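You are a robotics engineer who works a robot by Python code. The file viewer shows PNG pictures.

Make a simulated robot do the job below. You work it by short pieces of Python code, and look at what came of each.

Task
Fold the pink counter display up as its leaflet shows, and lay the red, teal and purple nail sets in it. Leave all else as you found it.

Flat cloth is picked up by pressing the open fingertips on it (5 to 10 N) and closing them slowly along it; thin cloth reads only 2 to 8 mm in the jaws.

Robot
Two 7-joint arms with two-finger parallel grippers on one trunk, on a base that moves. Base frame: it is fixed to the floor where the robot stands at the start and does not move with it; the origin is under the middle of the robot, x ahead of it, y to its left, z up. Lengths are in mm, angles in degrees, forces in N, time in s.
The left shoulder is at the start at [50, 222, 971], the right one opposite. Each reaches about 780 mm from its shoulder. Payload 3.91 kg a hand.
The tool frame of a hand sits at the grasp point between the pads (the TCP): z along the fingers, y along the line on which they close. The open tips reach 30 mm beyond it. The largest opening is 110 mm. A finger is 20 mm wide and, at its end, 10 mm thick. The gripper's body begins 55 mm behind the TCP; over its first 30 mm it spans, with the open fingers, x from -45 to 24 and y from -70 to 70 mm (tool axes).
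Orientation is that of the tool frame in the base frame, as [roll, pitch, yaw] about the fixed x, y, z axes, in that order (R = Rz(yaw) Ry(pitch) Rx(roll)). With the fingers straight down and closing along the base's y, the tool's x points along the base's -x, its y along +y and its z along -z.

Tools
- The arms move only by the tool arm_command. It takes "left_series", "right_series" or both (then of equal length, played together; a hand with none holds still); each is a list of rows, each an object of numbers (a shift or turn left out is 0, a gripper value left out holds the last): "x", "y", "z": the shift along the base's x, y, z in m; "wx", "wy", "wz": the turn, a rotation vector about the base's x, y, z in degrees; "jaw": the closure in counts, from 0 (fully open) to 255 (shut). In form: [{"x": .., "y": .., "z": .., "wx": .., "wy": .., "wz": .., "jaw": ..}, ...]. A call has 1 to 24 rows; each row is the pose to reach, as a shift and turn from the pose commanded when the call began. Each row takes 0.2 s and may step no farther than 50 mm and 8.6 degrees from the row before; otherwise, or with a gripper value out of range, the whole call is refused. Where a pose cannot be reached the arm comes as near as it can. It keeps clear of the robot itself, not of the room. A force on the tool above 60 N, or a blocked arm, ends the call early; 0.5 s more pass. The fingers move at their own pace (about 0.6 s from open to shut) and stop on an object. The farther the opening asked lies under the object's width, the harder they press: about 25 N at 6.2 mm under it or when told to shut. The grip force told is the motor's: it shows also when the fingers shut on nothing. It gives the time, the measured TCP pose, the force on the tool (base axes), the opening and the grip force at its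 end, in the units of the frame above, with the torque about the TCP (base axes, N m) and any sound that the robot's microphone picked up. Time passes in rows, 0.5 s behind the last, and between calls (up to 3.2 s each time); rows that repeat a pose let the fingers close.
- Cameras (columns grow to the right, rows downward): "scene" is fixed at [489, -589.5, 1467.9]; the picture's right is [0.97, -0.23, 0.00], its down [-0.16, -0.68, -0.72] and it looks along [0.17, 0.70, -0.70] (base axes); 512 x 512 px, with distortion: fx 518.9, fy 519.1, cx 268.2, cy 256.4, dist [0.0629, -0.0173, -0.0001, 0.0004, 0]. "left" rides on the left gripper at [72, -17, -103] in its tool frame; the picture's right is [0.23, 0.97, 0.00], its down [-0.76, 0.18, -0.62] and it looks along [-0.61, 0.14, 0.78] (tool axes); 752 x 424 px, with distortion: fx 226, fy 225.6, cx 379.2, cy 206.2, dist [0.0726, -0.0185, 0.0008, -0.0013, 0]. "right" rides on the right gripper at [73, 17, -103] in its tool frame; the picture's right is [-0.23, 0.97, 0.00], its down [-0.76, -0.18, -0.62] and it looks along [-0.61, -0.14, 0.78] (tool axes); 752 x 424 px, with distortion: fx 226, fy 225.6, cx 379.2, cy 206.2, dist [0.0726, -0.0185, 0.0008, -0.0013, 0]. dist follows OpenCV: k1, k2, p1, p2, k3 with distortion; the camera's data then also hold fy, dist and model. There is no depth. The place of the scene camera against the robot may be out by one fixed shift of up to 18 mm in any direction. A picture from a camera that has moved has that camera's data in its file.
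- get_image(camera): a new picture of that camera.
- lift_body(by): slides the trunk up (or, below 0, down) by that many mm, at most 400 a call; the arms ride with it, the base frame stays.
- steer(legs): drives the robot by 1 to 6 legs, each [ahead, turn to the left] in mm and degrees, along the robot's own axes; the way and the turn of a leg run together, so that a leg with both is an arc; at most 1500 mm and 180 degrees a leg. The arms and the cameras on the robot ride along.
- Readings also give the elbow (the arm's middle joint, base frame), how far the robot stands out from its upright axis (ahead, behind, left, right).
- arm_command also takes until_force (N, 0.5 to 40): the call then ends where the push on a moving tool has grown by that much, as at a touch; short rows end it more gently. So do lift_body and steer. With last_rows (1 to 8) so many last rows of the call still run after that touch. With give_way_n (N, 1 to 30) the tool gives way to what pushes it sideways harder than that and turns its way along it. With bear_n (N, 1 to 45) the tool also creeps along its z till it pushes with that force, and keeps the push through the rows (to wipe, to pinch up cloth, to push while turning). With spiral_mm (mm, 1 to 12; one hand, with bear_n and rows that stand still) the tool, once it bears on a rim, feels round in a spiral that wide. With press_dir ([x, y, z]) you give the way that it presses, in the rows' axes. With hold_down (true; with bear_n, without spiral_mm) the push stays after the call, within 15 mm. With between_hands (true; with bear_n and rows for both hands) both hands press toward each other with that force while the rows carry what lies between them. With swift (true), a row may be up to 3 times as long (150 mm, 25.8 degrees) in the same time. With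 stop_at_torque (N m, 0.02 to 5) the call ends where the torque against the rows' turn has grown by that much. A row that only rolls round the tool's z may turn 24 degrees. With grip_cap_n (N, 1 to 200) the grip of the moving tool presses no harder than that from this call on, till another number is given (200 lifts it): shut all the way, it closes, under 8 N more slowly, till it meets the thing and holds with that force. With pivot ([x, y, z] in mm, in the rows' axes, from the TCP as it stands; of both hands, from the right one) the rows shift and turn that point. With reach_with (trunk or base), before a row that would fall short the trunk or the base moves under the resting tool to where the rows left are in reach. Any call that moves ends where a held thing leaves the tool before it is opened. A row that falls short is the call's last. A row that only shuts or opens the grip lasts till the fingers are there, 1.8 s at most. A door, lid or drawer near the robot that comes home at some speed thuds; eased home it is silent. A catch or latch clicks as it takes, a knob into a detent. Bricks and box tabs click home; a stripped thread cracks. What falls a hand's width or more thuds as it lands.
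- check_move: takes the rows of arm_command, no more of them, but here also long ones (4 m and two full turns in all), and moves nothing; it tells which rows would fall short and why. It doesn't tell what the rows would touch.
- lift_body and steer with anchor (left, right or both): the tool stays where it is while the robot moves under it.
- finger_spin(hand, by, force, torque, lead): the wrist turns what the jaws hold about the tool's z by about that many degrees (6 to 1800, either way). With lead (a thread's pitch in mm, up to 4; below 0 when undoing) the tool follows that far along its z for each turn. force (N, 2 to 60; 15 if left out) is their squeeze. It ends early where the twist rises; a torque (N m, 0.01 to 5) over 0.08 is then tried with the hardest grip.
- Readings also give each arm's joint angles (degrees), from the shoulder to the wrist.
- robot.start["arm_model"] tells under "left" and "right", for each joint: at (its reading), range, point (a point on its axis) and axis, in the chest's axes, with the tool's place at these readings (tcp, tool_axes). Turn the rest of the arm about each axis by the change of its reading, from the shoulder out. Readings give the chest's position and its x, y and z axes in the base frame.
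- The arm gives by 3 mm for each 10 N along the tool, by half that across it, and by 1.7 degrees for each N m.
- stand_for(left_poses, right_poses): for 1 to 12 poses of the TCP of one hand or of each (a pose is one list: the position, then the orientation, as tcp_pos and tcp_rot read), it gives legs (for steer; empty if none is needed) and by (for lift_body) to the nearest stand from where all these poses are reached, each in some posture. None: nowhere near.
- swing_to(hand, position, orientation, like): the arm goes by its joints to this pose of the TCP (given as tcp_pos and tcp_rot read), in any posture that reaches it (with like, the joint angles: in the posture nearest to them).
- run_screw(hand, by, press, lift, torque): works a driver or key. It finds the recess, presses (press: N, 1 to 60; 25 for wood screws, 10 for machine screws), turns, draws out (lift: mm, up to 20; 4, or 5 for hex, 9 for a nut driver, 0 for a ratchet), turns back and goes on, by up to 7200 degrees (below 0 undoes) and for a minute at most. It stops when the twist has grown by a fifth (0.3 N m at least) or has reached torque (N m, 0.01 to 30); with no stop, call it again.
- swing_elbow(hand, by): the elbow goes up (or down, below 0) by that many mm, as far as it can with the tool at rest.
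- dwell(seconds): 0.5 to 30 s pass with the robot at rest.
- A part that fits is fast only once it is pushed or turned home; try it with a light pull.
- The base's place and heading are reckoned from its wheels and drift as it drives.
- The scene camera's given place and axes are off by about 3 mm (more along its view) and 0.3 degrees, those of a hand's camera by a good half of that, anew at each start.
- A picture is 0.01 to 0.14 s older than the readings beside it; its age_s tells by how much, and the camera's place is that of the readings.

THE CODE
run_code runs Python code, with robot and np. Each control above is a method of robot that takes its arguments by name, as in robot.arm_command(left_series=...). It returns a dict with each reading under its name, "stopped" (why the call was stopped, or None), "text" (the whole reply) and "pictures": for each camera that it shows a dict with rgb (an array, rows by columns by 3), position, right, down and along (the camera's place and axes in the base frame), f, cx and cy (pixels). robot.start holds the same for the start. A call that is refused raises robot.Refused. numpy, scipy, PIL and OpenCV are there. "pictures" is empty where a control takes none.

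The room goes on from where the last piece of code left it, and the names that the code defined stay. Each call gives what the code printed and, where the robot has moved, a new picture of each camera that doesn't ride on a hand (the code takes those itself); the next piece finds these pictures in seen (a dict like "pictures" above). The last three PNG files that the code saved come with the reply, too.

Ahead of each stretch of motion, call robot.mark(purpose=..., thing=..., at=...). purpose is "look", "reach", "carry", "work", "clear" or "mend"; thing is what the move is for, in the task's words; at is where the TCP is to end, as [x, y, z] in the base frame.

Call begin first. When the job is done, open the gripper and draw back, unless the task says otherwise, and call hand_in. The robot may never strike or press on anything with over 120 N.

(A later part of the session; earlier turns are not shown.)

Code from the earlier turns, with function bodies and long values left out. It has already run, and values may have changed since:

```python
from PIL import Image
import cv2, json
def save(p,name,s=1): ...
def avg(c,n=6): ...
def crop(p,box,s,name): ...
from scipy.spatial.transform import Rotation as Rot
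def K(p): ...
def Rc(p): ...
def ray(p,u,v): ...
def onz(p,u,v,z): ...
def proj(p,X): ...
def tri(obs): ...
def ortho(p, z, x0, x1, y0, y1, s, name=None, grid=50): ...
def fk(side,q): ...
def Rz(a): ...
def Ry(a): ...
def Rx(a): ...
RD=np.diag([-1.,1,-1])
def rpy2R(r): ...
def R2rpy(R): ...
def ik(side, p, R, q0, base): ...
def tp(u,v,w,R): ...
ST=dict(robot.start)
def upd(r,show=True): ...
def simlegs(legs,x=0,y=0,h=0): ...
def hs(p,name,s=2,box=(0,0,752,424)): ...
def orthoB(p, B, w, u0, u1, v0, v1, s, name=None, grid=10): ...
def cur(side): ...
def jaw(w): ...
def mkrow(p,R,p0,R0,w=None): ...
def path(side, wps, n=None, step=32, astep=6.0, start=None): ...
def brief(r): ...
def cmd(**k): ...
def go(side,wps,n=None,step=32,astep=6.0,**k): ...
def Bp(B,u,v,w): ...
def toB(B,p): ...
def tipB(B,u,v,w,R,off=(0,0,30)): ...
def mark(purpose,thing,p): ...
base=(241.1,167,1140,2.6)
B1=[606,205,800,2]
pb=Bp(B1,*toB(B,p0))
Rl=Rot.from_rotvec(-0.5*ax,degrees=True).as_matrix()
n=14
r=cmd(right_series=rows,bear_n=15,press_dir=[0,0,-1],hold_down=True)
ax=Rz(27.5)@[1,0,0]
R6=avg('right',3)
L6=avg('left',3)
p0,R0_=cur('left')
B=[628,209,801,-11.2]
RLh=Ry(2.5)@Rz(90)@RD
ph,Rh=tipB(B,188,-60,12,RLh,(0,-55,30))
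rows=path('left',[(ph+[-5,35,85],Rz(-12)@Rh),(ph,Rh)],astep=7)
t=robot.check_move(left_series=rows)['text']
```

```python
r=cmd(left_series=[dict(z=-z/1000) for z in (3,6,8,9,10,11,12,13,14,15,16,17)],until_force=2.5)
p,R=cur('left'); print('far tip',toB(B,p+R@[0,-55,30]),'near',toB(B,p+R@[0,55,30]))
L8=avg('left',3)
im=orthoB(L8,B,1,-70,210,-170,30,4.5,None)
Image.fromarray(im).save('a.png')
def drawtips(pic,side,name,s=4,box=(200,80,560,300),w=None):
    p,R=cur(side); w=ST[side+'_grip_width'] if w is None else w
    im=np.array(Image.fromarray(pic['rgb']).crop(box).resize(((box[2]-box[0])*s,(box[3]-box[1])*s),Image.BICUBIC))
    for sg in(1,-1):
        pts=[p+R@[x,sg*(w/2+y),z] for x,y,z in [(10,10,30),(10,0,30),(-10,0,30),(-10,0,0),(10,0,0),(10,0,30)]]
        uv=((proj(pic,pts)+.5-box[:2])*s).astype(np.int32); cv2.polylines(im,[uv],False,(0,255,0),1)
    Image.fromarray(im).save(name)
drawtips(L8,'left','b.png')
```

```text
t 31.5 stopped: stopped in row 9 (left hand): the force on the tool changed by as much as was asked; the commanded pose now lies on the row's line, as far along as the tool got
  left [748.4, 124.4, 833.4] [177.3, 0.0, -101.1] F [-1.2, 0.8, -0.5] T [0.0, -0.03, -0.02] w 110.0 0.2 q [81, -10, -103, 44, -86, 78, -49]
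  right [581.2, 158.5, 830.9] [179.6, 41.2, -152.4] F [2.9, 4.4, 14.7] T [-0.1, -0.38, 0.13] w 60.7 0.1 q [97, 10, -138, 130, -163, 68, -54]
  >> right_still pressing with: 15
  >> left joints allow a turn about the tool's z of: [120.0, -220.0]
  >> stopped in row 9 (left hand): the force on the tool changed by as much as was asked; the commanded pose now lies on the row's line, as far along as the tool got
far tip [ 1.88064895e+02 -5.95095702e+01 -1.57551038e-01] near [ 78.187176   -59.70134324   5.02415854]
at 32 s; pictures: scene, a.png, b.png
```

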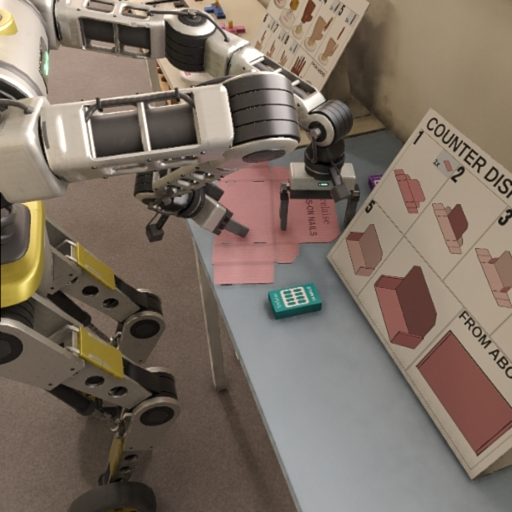

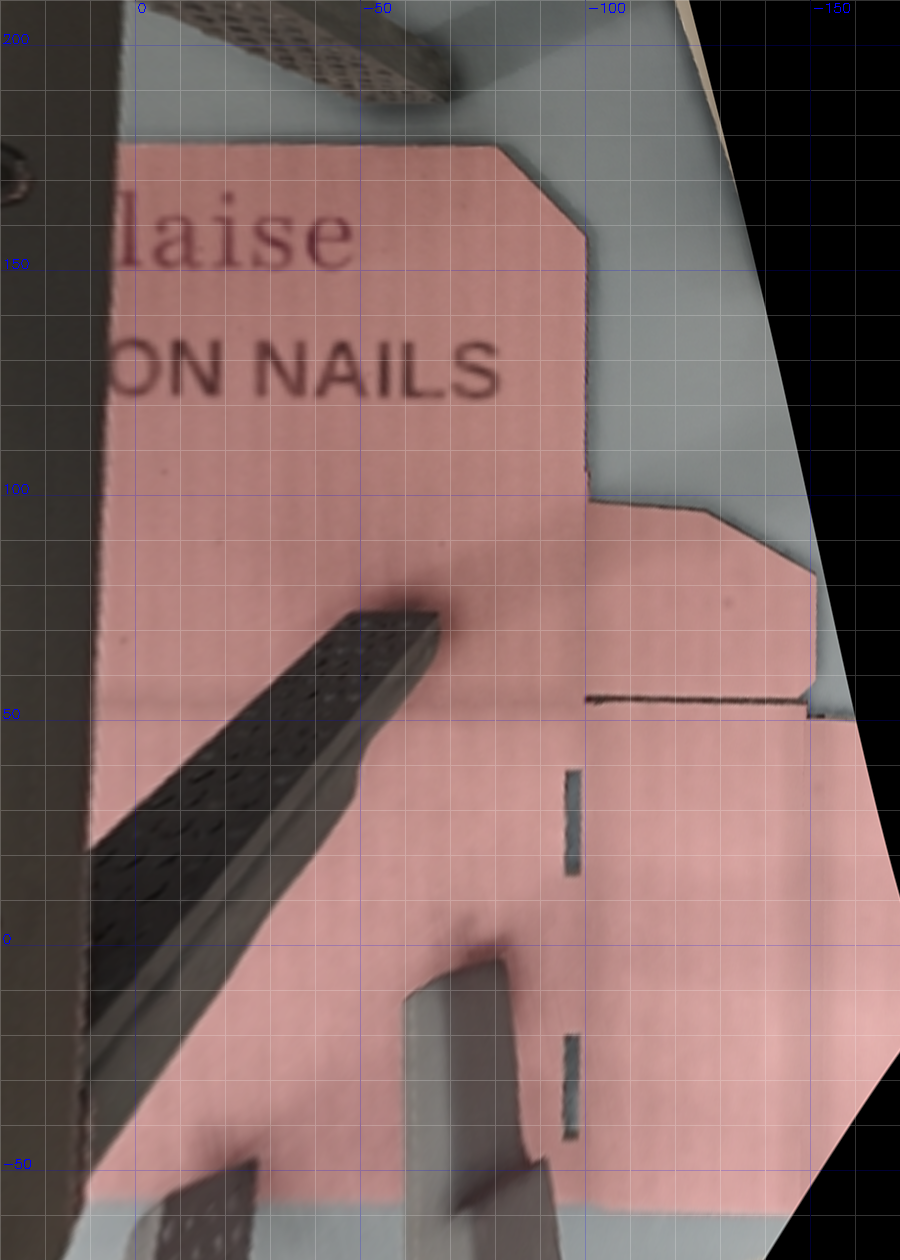

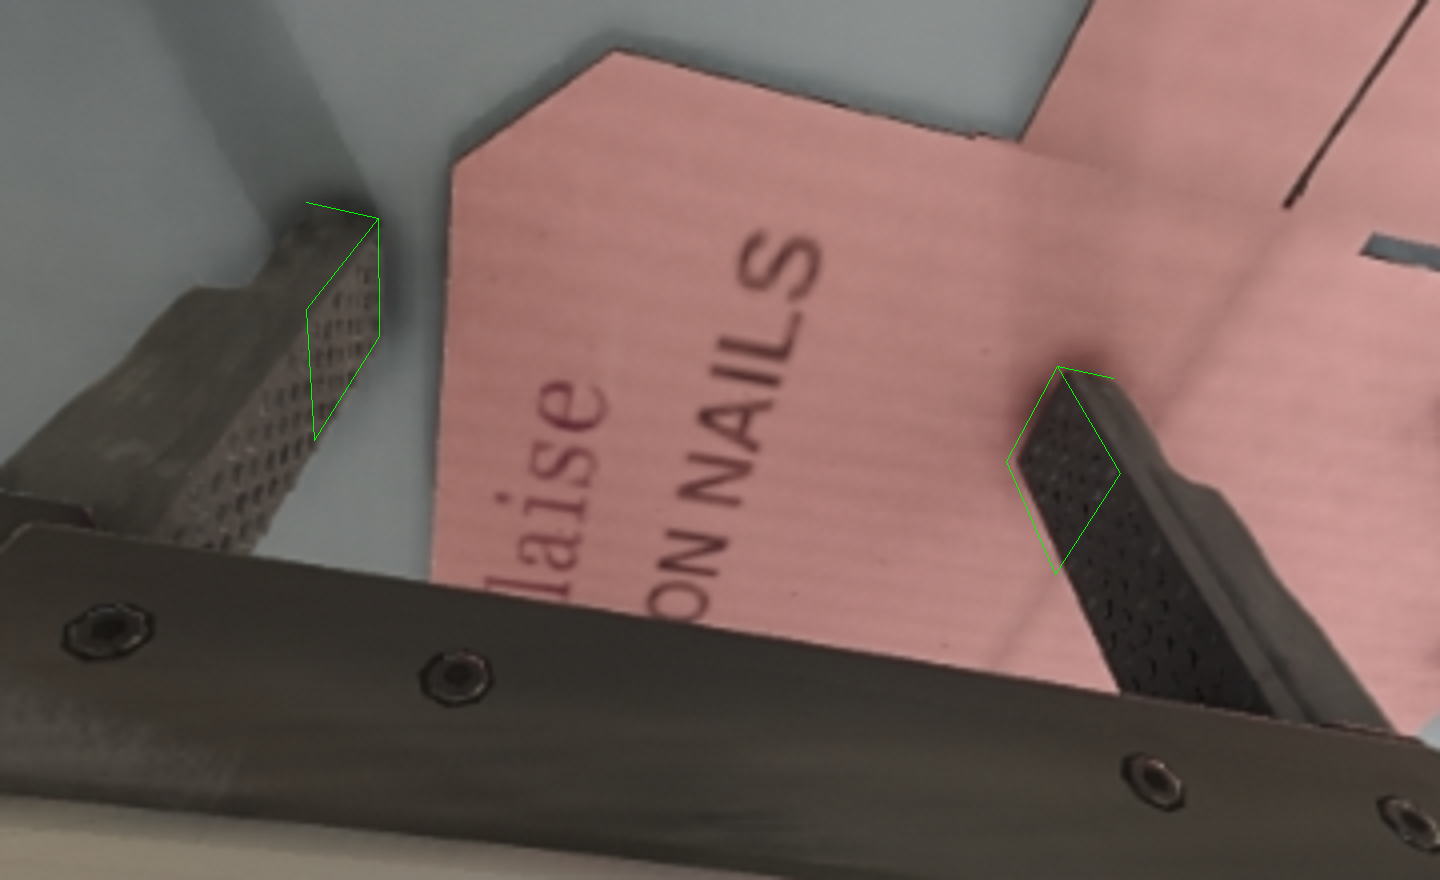

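```python
B=[*Bp(B,-1.8,-0.5,0)[:2],801,-11.2]
def relB(u=0,v=0,w=0,**k):
    d=Rz(B[3])@np.array([u,v,w],float)/1000; return dict(x=float(d[0]),y=float(d[1]),z=float(d[2]),**k)
def ftip(side,sg):
    p,R=cur(side); return toB(B,p+R@[0,sg*ST[side+'_grip_width']/2,30]).round(1)
mark('work','back panel of the pink counter display',cur('left')[0]+Rz(B[3])@[-16,0,36])
r=cmd(left_series=[relB(-d,0,-0.2) for d in (3,6,8,9,10,11,12,13)],until_force=3)
print(ftip('left',-1))
L9=avg('left',3); orthoB(L9,B,1,-70,210,-170,30,4.5,'a.png');
```

```text
t 33.5 stopped: stopped in row 7 (left hand): the force on the tool changed by as much as was asked; the commanded pose now lies on the row's line, as far along as the tool got
  left [738.6, 127.3, 834.5] [177.5, -0.1, -101.3] F [0.1, -0.3, -0.1] T [-0.02, -0.03, 0.03] w 110.0 0.0 q [82, -8, -103, 49, -87, 78, -46]
  right [579.7, 159.5, 830.2] [179.6, 41.1, -152.3] F [2.6, 3.2, 15.0] T [-0.1, -0.38, 0.13] w 60.3 0.0 q [97, 10, -138, 130, -163, 68, -54]
  >> right_still pressing with: 15
  >> left joints allow a turn about the tool's z of: [120.0, -220.0]
  >> stopped in row 7 (left hand): the force on the tool changed by as much as was asked; the commanded pose now lies on the row's line, as far along as the tool got
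[179.8 -58.3   1.1]
at 34 s; pictures: scene, a.png
```

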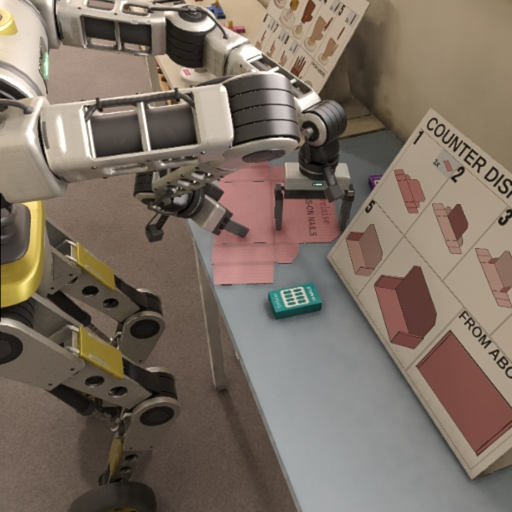

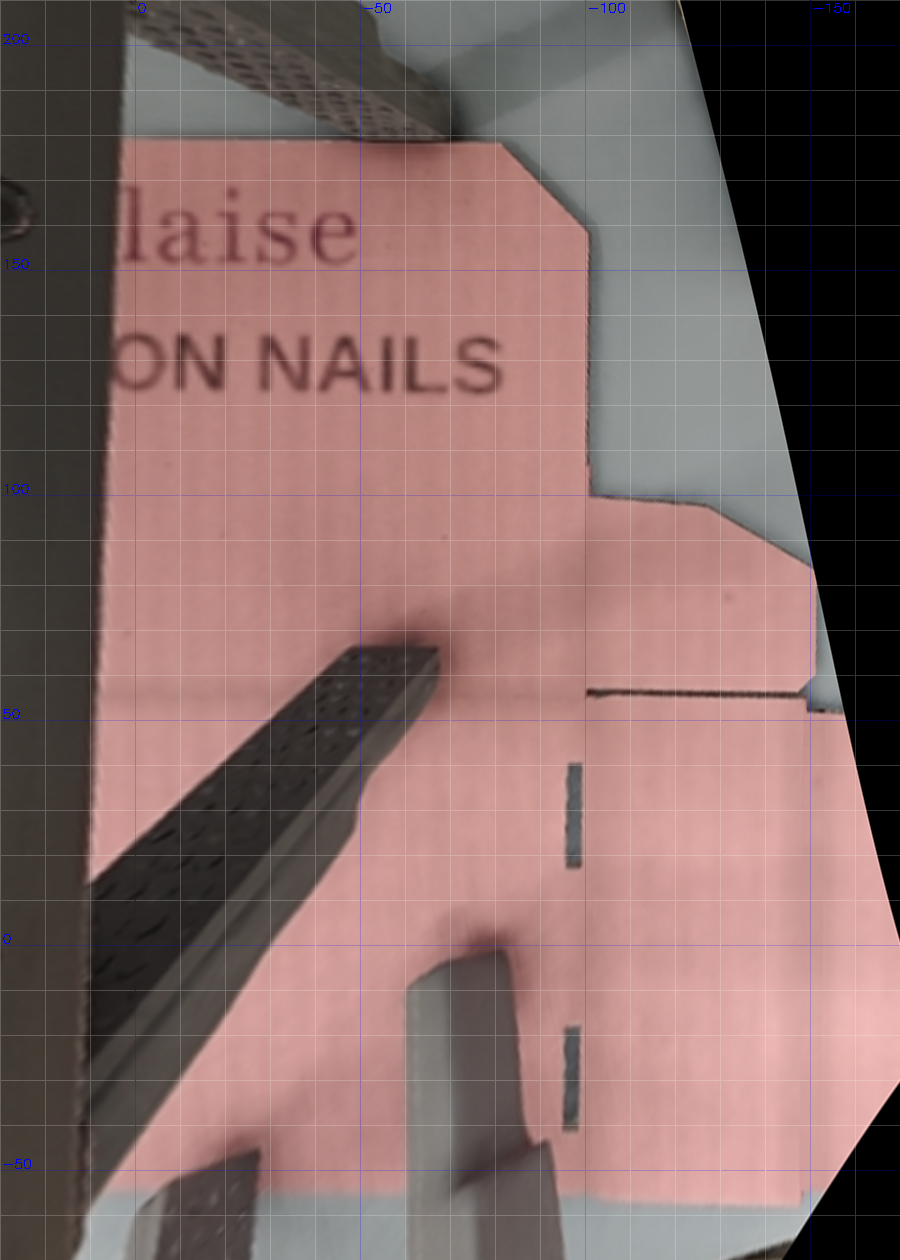

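```python
pd=[float(a) for a in Rz(B[3])@[-1,0,0]]
rows=[relB(-0.3,0,-0.4)]*3+[relB(-0.3-124*(1-np.cos(np.radians(a))),0,124*np.sin(np.radians(a))) for a in (0.7,2,4,6.5,9.5,12.5,15.5,18,20)]
r=cmd(left_series=rows,bear_n=4,press_dir=pd)
print(ftip('left',-1))
def snap(n=2):
    global Lp,Rp,Sp
    Lp=avg('left',n);Rp=avg('right',n);Sp=avg('scene',n); hs(Lp,'a.png',2,(0,0,752,330));hs(Rp,'b.png',2,(0,0,752,330))
snap()
```

```text
t 36.4 stopped: None
  left [723.5, 128.2, 875.0] [177.4, -0.1, -101.4] F [-0.5, 0.3, -0.8] T [-0.01, -0.04, 0.0] w 110.0 0.1 q [86, -4, -101, 59, -86, 81, -41]
  right [579.5, 159.3, 830.2] [179.8, 41.3, -152.0] F [1.7, 4.5, 15.1] T [-0.06, -0.36, 0.08] w 60.3 0.1 q [97, 10, -138, 130, -163, 68, -54]
  >> right_still pressing with: 15
  >> left joints allow a turn about the tool's z of: [130.0, -210.0]
[164.8 -60.5  41.5]
at 36 s; pictures: scene, a.png, b.png
```

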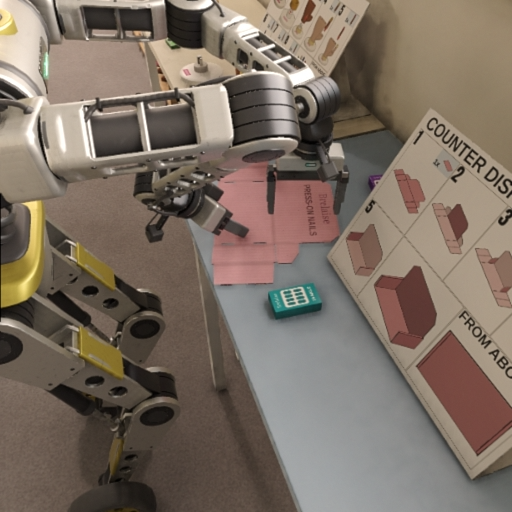

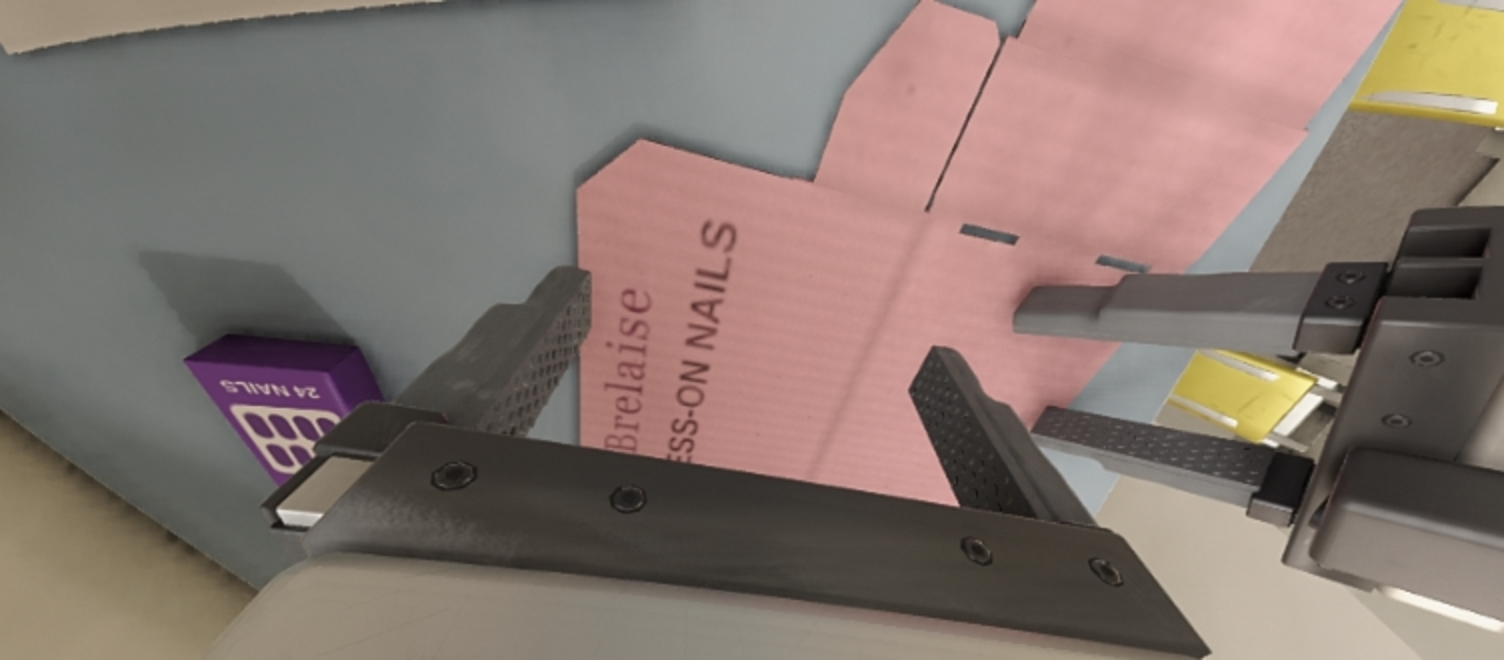

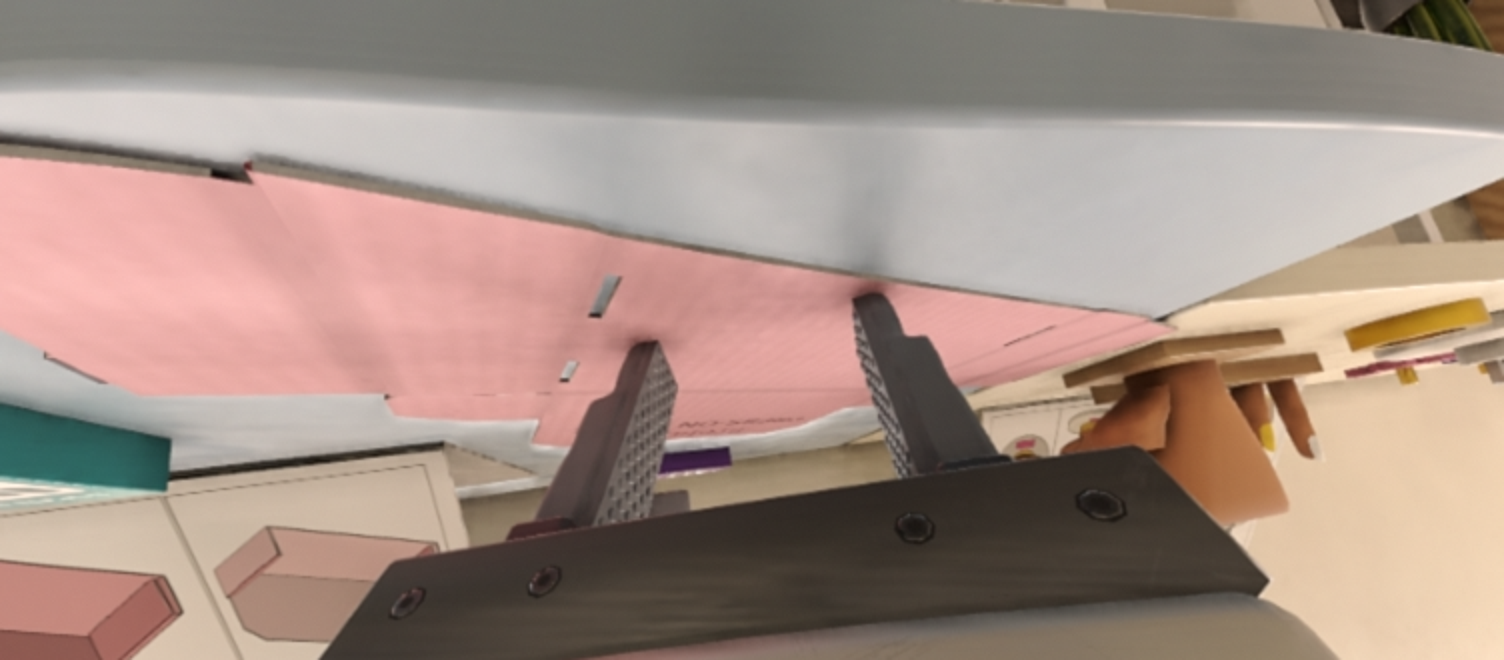

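```python
ph,Rh=tipB(B,184,-60,4,Ry(2.0)@Rz(90)@RD,(0,-55,30))
mark('mend','back panel of the pink counter display',ph-[0,0,4])
cmd(right_series=[{}],bear_n=10,press_dir=[0,0,-1],hold_down=True)
go('left',[(ph+[0,0,12],Rh),(ph,Rh)],n=5)
print(ftip('left',-1))
r=cmd(left_series=[dict(z=-z/1000) for z in (1,2,3,4,5,6,7,8)],until_force=3)
print(ftip('left',-1))
L9=avg('left',3); orthoB(L9,B,1,-70,210,-170,30,4.5,'a.png');
```

```text
t 36.8 stopped: None
  left [723.6, 128.3, 875.1] [177.4, -0.1, -101.3] F [0.2, 0.4, -0.1] T [-0.03, 0.03, 0.02] w 110.0 0.0 q [86, -4, -101, 59, -86, 81, -41]
  right [579.5, 159.3, 830.2] [179.7, 41.1, -151.9] F [1.4, 2.7, 13.3] T [-0.04, -0.28, 0.12] w 60.3 0.0 q [97, 10, -138, 130, -163, 68, -54]
  >> right_still pressing with: 10
  >> right joints allow a turn about the tool's z of: [250.0, -130.0]
t 38.3 stopped: None
  left [741.9, 125.1, 835.9] [177.9, -0.2, -101.2] F [-0.2, 0.6, 0.8] T [-0.03, 0.0, -0.01] w 110.0 0.0 q [82, -8, -102, 48, -87, 78, -47]
  right [579.6, 159.3, 830.3] [179.7, 40.9, -152.0] F [1.6, 2.3, 10.7] T [-0.06, -0.26, 0.06] w 60.3 0.1 q [97, 10, -138, 130, -163, 68, -54]
  >> right_still pressing with: 10
  >> left joints allow a turn about the tool's z of: [120.0, -220.0]
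[183.7 -59.8   2.9]
t 40.2 stopped: stopped in row 7 (left hand): the force on the tool changed by as much as was asked; the commanded pose now lies on the row's line, as far along as the tool got
  left [743.3, 124.2, 833.0] [177.9, -0.1, -101.3] F [0.3, -0.7, -0.3] T [-0.04, -0.01, 0.0] w 110.0 0.0 q [81, -9, -103, 48, -87, 77, -47]
  right [579.6, 159.3, 830.3] [179.7, 40.9, -152.0] F [1.7, 1.9, 10.8] T [-0.06, -0.25, 0.1] w 60.3 0.1 q [97, 10, -138, 130, -163, 68, -54]
  >> right_still pressing with: 10
  >> left joints allow a turn about the tool's z of: [120.0, -220.0]
  >> stopped in row 7 (left hand): the force on the tool changed by as much as was asked; the commanded pose now lies on the row's line, as far along as the tool got
[185.2 -60.4   0. ]
at 40 s; pictures: scene, a.png
```

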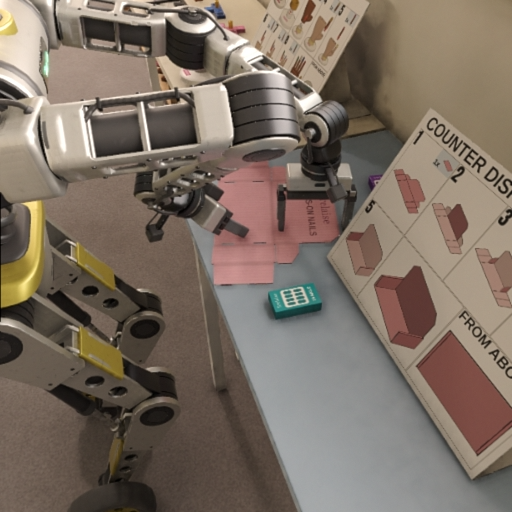

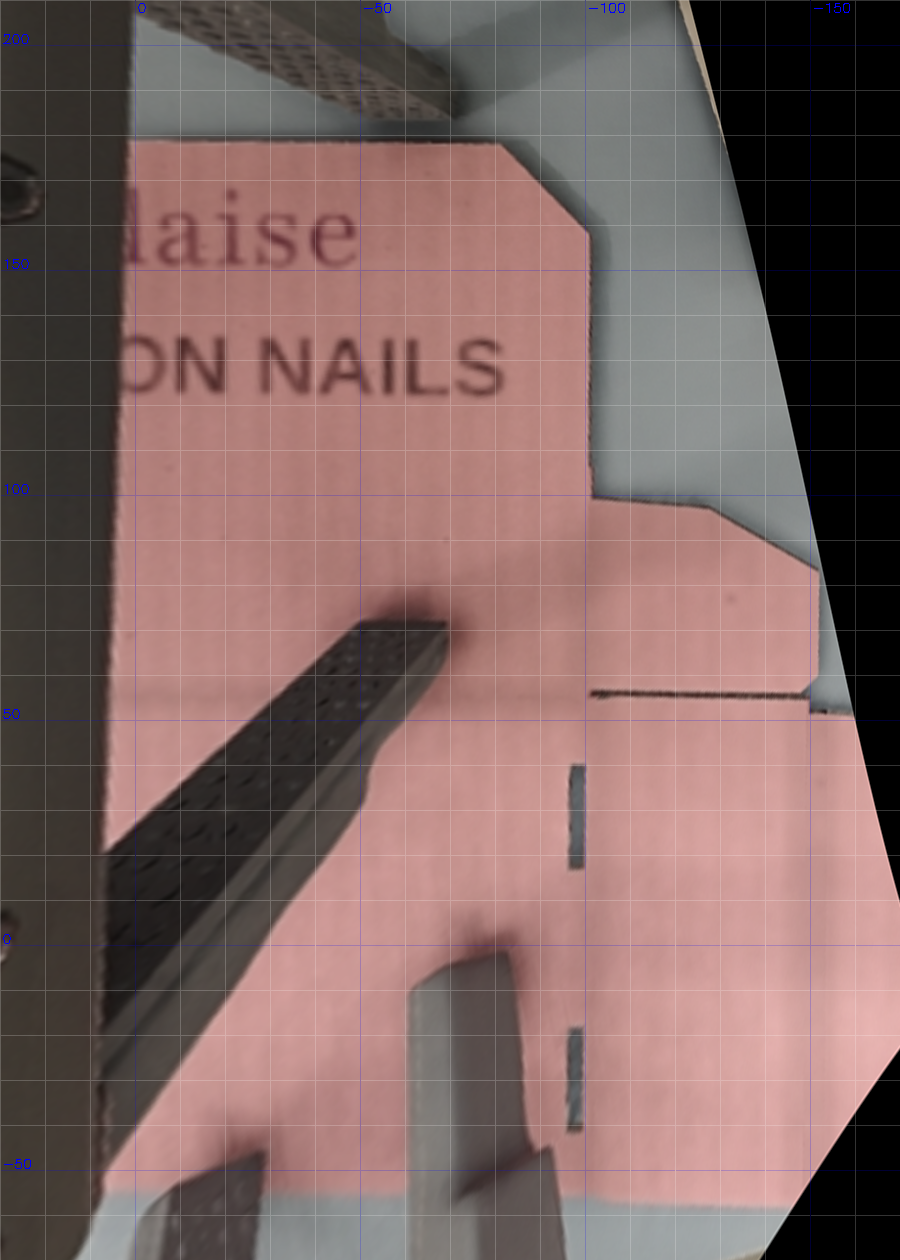

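```python
def FB(r,side): return (Rz(B[3]).T@np.array(r.get(side+'_mean force',r[side+'_force']))).round(2)
mark('work','back panel of the pink counter display',cur('left')[0]+Rz(B[3])@[-11,0,8])
r=cmd(left_series=[relB(-d,0,-1.2) for d in (2,5,7.5,8.5,8.5)])
print(ftip('left',-1),FB(r,'left'),FB(r,'right'))
if (Rz(B[3]).T@r['left_force'])[0]>3.5:
    r=cmd(left_series=[relB(-0.5,0,1.5),relB(-1.2,0,4),relB(-2,0,7),relB(-2.8,0,10)])
    print(ftip('left',-1),FB(r,'left'),FB(r,'right'))
snap(); orthoB(Lp,B,1,-70,210,-170,30,4.5,'c.png');
```

```text
t 41.2 stopped: None
  left [737.4, 125.5, 832.7] [178.4, -0.1, -101.3] F [4.1, -0.8, 0.6] T [-0.09, -0.17, -0.02] w 110.0 0.0 q [82, -7, -103, 51, -88, 76, -45]
  right [579.0, 158.1, 831.4] [179.6, 40.7, -151.9] F [-0.5, 1.7, 9.3] T [-0.07, -0.2, 0.09] w 60.5 0.1 q [97, 10, -138, 131, -162, 68, -55]
  >> right_still pressing with: 10
  >> left joints allow a turn about the tool's z of: [120.0, -210.0]
[179.5 -60.3   0.2] [4.18 0.01 0.6 ] [-0.82  1.57  9.3 ]
t 42.4 stopped: None
  left [735.1, 126.9, 841.0] [178.6, 0.1, -101.2] F [7.1, -0.7, -0.7] T [-0.09, -0.2, -0.02] w 110.0 0.4 q [83, -6, -103, 54, -88, 77, -43]
  right [578.1, 156.6, 829.6] [179.6, 40.5, -152.0] F [-3.1, 1.5, 9.0] T [-0.12, -0.18, 0.09] w 60.7 0.2 q [97, 10, -138, 131, -162, 68, -55]
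  >> right_still pressing with: 10
  >> left joints allow a turn about the tool's z of: [120.0, -210.0]
[177.1 -59.2   8.7] [ 7.1   0.69 -0.7 ] [-3.33  0.87  9.  ]
at 42 s; pictures: scene, a.png, b.png, c.png
```

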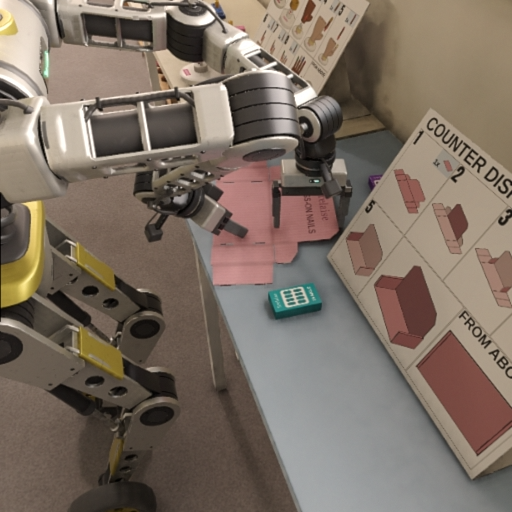

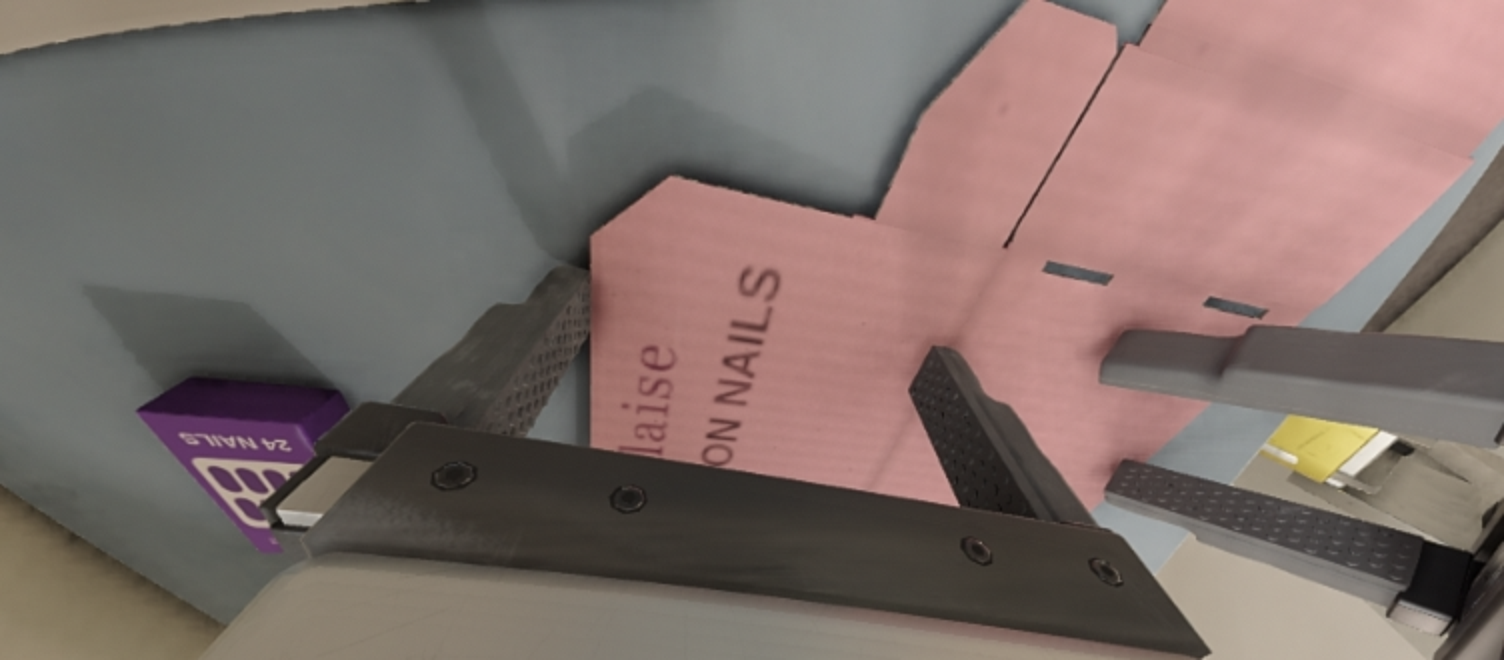

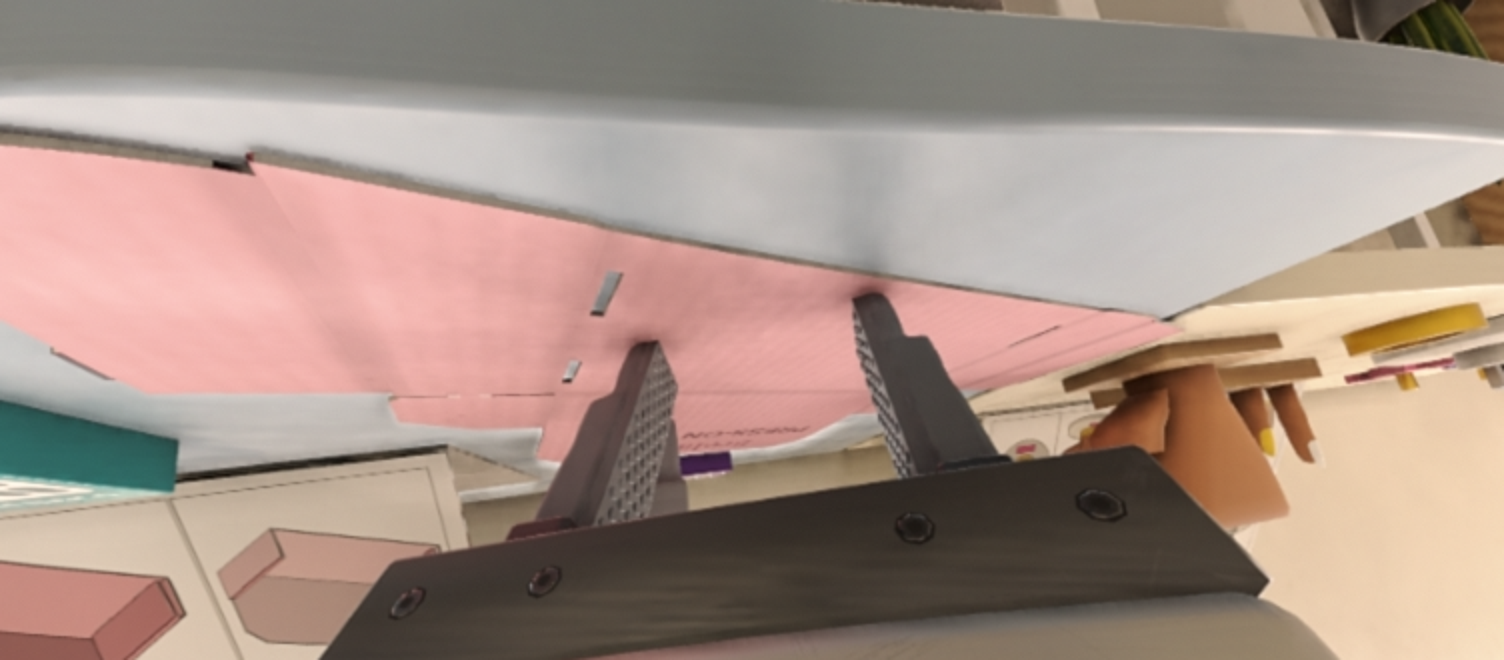

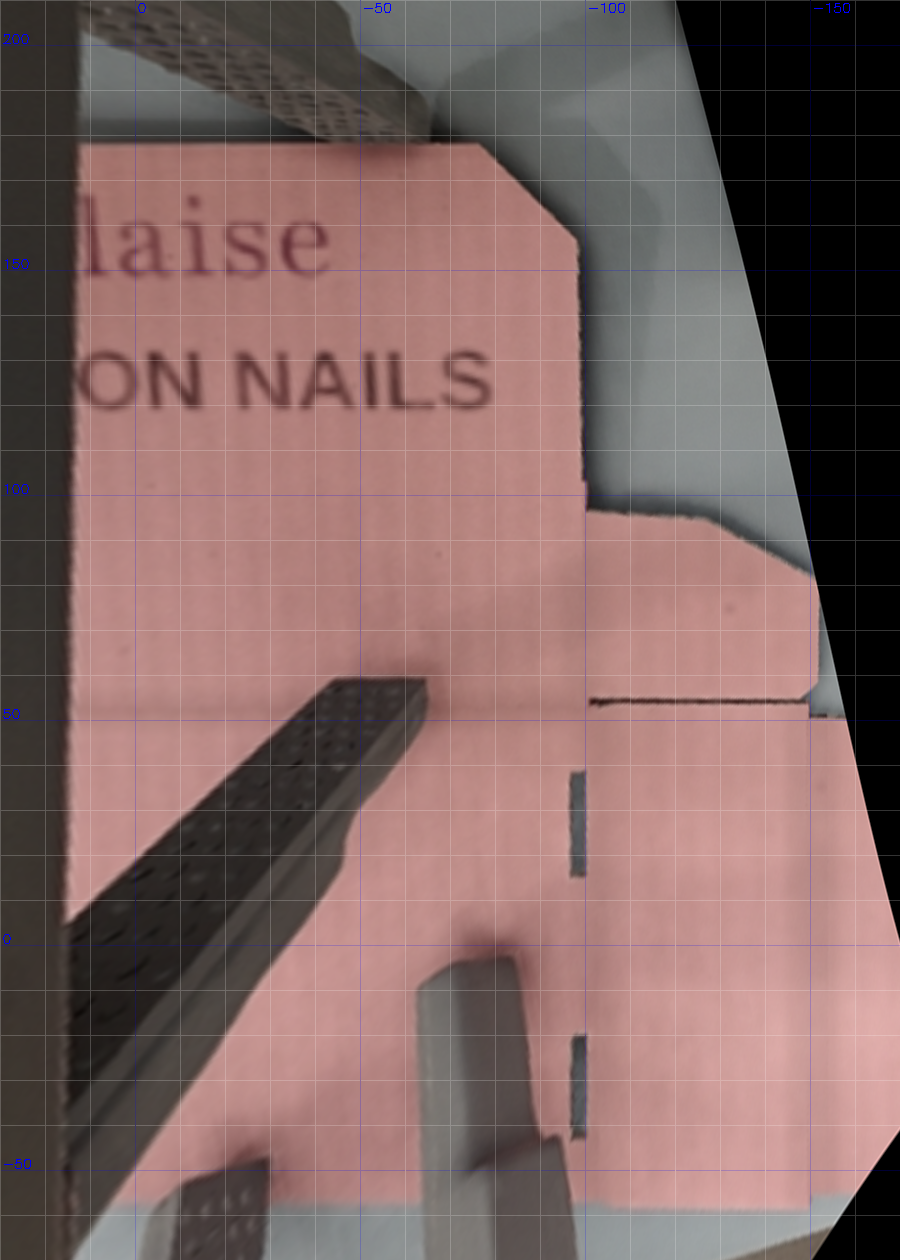

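```python
B=[*Bp(B,-2.5,-1,0)[:2],801,-11.2]
a0=np.radians(4)
rows=[relB((124-dr)*np.cos(np.radians(a))-124*np.cos(a0),0,(124-dr)*np.sin(np.radians(a))-124*np.sin(a0)) for a,dr in [(6,.3),(9,.7),(13,1.1),(17,1.5),(21,1.9),(25,2.3),(29,2.7),(33,3.1),(37,3.5),(41,4),(45,4.6),(48,5.2),(50,6)]]
mark('work','back panel of the pink counter display',cur('left')[0]+1000*np.array([rows[-1][k] for k in 'xyz']))
r=cmd(left_series=rows)
print(ftip('left',-1),FB(r,'left'),FB(r,'right'))
snap(); orthoB(Lp,B,1,-70,210,-170,30,3,'c.png');
```

```text
t 45.5 stopped: None
  left [686.2, 136.4, 924.5] [178.3, 0.0, -101.2] F [2.2, -0.3, 0.9] T [0.01, -0.07, 0.03] w 110.0 0.1 q [92, 3, -98, 77, -84, 83, -30]
  right [578.4, 157.9, 831.4] [179.6, 40.3, -152.2] F [-3.7, 0.3, 9.6] T [-0.12, -0.1, 0.04] w 60.7 0.1 q [97, 10, -138, 131, -162, 68, -54]
  >> right_still pressing with: 10
  >> left joints allow a turn about the tool's z of: [140.0, -200.0]
[129.6 -58.4  91.9] [2.22 0.13 0.9 ] [-3.69 -0.42  9.6 ]
at 45 s; pictures: scene, a.png, b.png, c.png
```

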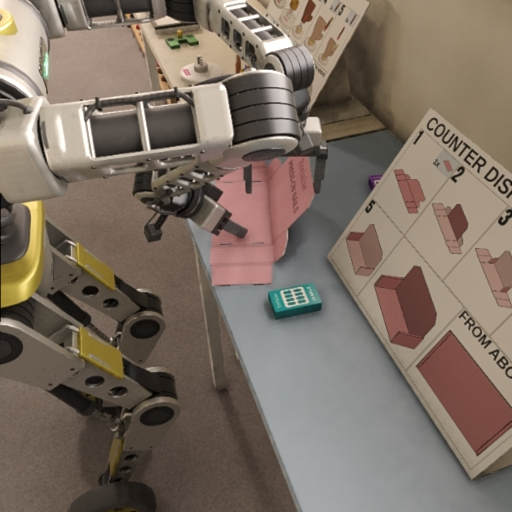

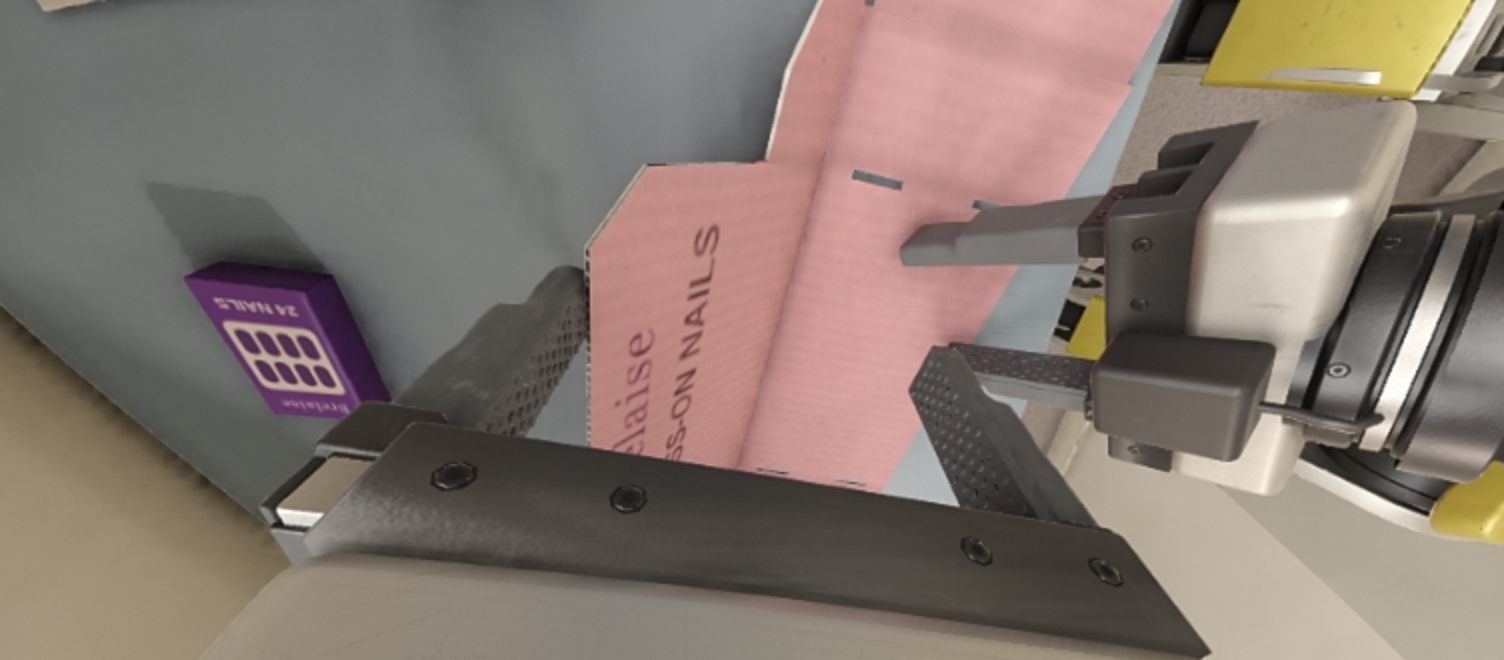

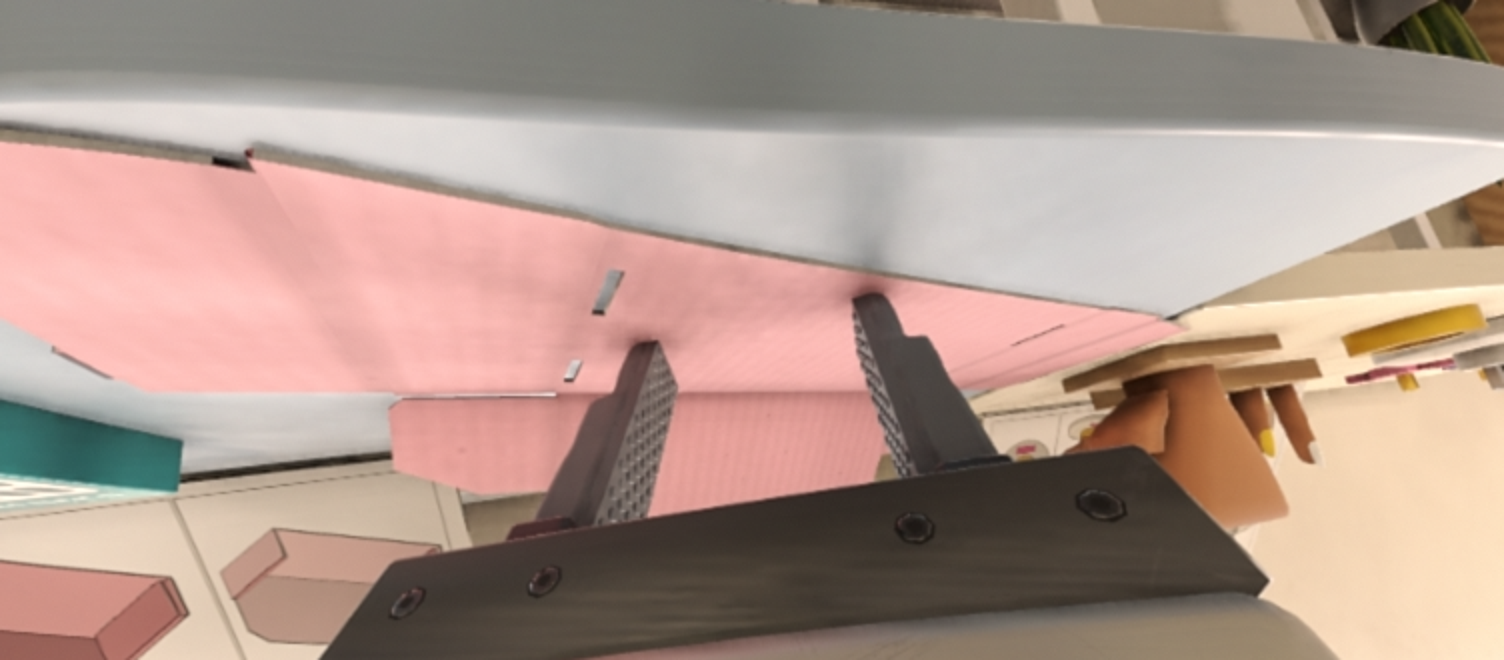

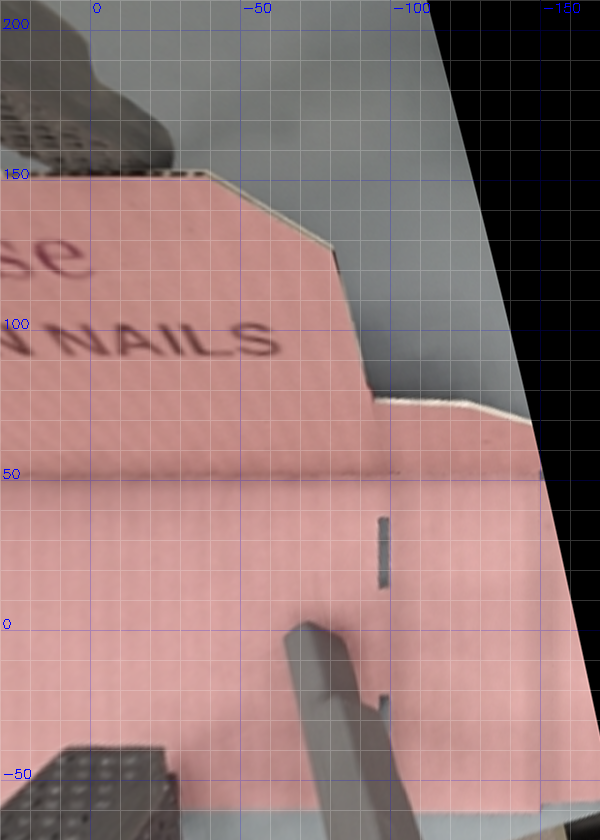

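```python
B=[*Bp(B,-3.3,-0.3,0)[:2],801,-11.2]
p,R=cur('right')
pts={'blk':[(-45,y,z) for y in(-18,18) for z in(-55,-95)],'main':[(-24,y,z) for y in(-50,50) for z in(-55,-75,-110)],'fing':[(-10,-38,z) for z in(30,0,-30,-55)]}
im=Lp['rgb'].copy(); im=cv2.resize(im,None,fx=2,fy=2)
for k,v in pts.items():
    for t in v:
        X=p+R@t; b=toB(B,X); print(k,t,b.round(),'r',round(np.hypot(b[0]-56,b[2]-1)),'ang',round(np.degrees(np.arctan2(b[2]-1,b[0]-56))))
        cv2.circle(im,tuple(int(a) for a in proj(Lp,X)[0]*2+1),4,(0,255,0),-1)
Image.fromarray(im).save('a.png')
```

```text
blk (-45, -18, -55) [-20. -73. 101.] r 126 ang 127
blk (-45, -18, -95) [-40. -89. 132.] r 163 ang 126
blk (-45, 18, -55) [-43. -45. 102.] r 141 ang 135
blk (-45, 18, -95) [-63. -62. 132.] r 177 ang 132
main (-24, -50, -55) [ -13. -108.   88.] r 111 ang 128
main (-24, -50, -75) [ -23. -116.  103.] r 129 ang 128
main (-24, -50, -110) [ -40. -131.  130.] r 160 ang 127
main (-24, 50, -55) [-76. -30.  88.] r 158 ang 147
main (-24, 50, -75) [-86. -39. 103.] r 175 ang 144
main (-24, 50, -110) [-103.  -53.  130.] r 205 ang 141
fing (-10, -38, 30) [ 14. -70.  14.] r 44 ang 163
fing (-10, -38, 0) [ -1. -83.  37.] r 67 ang 148
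fing (-10, -38, -30) [-16. -95.  60.] r 93 ang 141
fing (-10, -38, -55) [ -29. -105.   79.] r 115 ang 137
at 45 s; pictures: a.png
```

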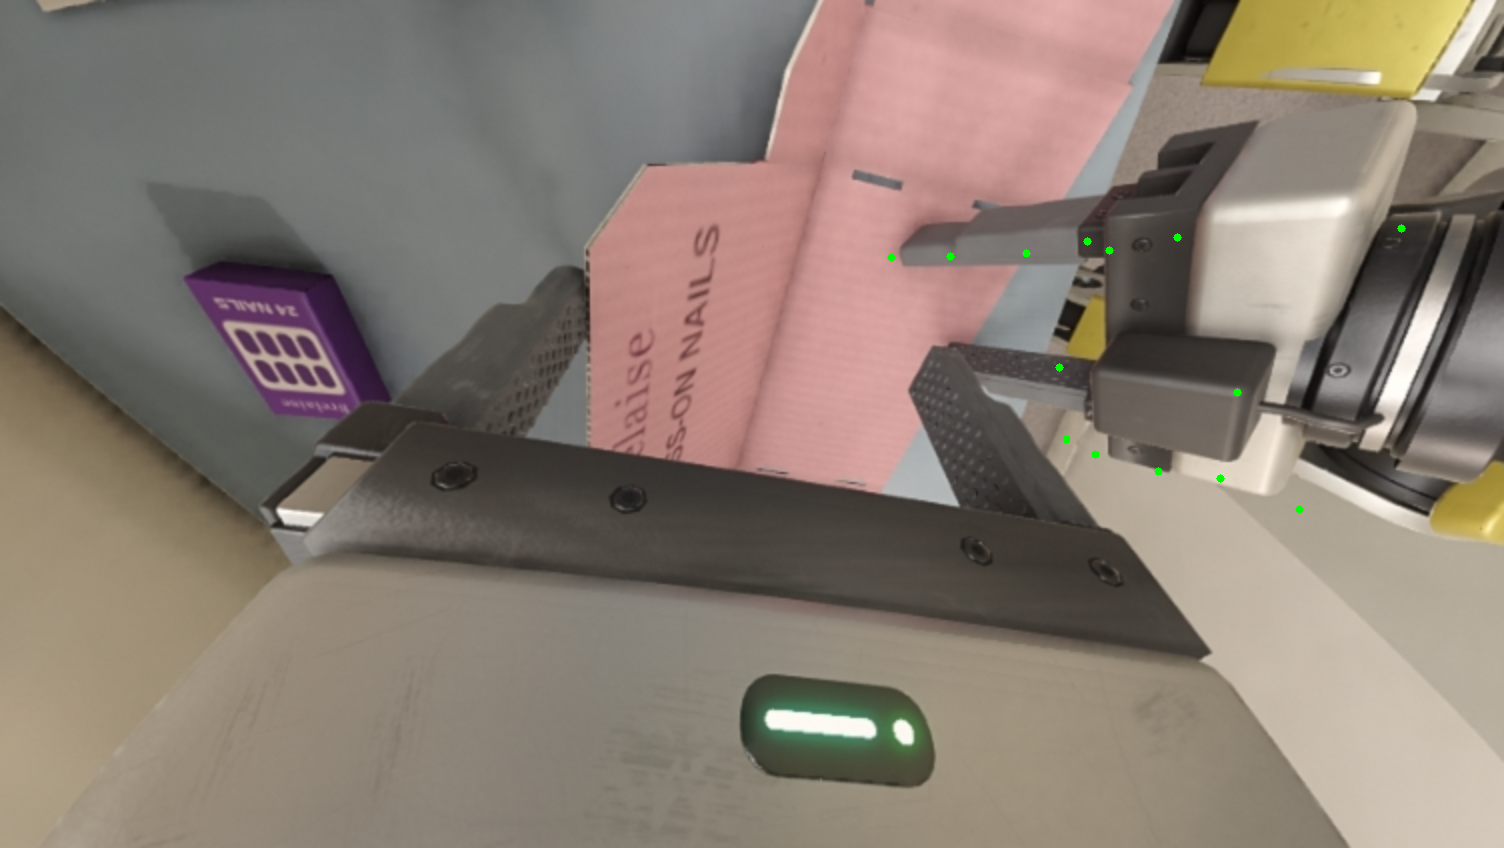

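```python
RV=Rz(90)@RD
def farpad(u,v,w,op,R=RV): 
    p,R=tipB(B,u,v,w,R,(0,-op/2,30)); return p,R,op
wps=[farpad(104,-40,96,60),farpad(70,-10,98,28),farpad(35,12,96,28),farpad(4,15,86,28)]
mark('work','back panel of the pink counter display',wps[-1][0])
rows=path('left',wps,n=12)
print(robot.check_move(left_series=rows)['text'])
r=cmd(left_series=rows); print(ftip('left',-1),FB(r,'left'))
La=avg('left',1); hs(La,'c.png',2,(0,0,752,330))
wps=[farpad(35,15,94,28),farpad(70,15,96,28)]
mark('work','back panel of the pink counter display',wps[-1][0])
r=go('left',wps,n=5); print(ftip('left',-1),FB(r,'left'))
snap()
```

```text
every row is in reach
t 48.4 stopped: None
  left [611.2, 226.9, 916.1] [179.7, 0.2, -101.3] F [0.7, 0.3, -0.1] T [0.02, -0.02, 0.0] w 27.5 0.4 q [94, 24, -101, 109, -90, 80, -18]
  right [578.5, 157.4, 832.0] [179.7, 40.5, -152.0] F [-0.8, 1.6, 9.5] T [-0.13, -0.15, 0.06] w 60.7 0.0 q [97, 10, -138, 131, -162, 68, -55]
  >> right_still pressing with: 10
  >> left joints allow a turn about the tool's z of: [150.0, -190.0]
[ 1.2 16.2 85. ] [ 0.63  0.43 -0.1 ]
t 49.8 stopped: None
  left [677.6, 212.5, 925.4] [180.0, -0.1, -100.9] F [0.7, 0.1, 0.0] T [-0.01, -0.01, 0.04] w 27.7 0.1 q [93, 18, -99, 92, -87, 82, -30]
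  right [578.5, 157.4, 832.0] [179.7, 40.5, -152.0] F [-1.2, 0.7, 9.9] T [-0.11, -0.11, 0.04] w 60.7 0.1 q [97, 10, -138, 131, -162, 68, -55]
  >> right_still pressing with: 10
  >> left joints allow a turn about the tool's z of: [140.0, -200.0]
[69.4 14.9 94.4] [0.67 0.23 0.  ]
at 50 s; pictures: scene, c.png, a.png, b.png
```

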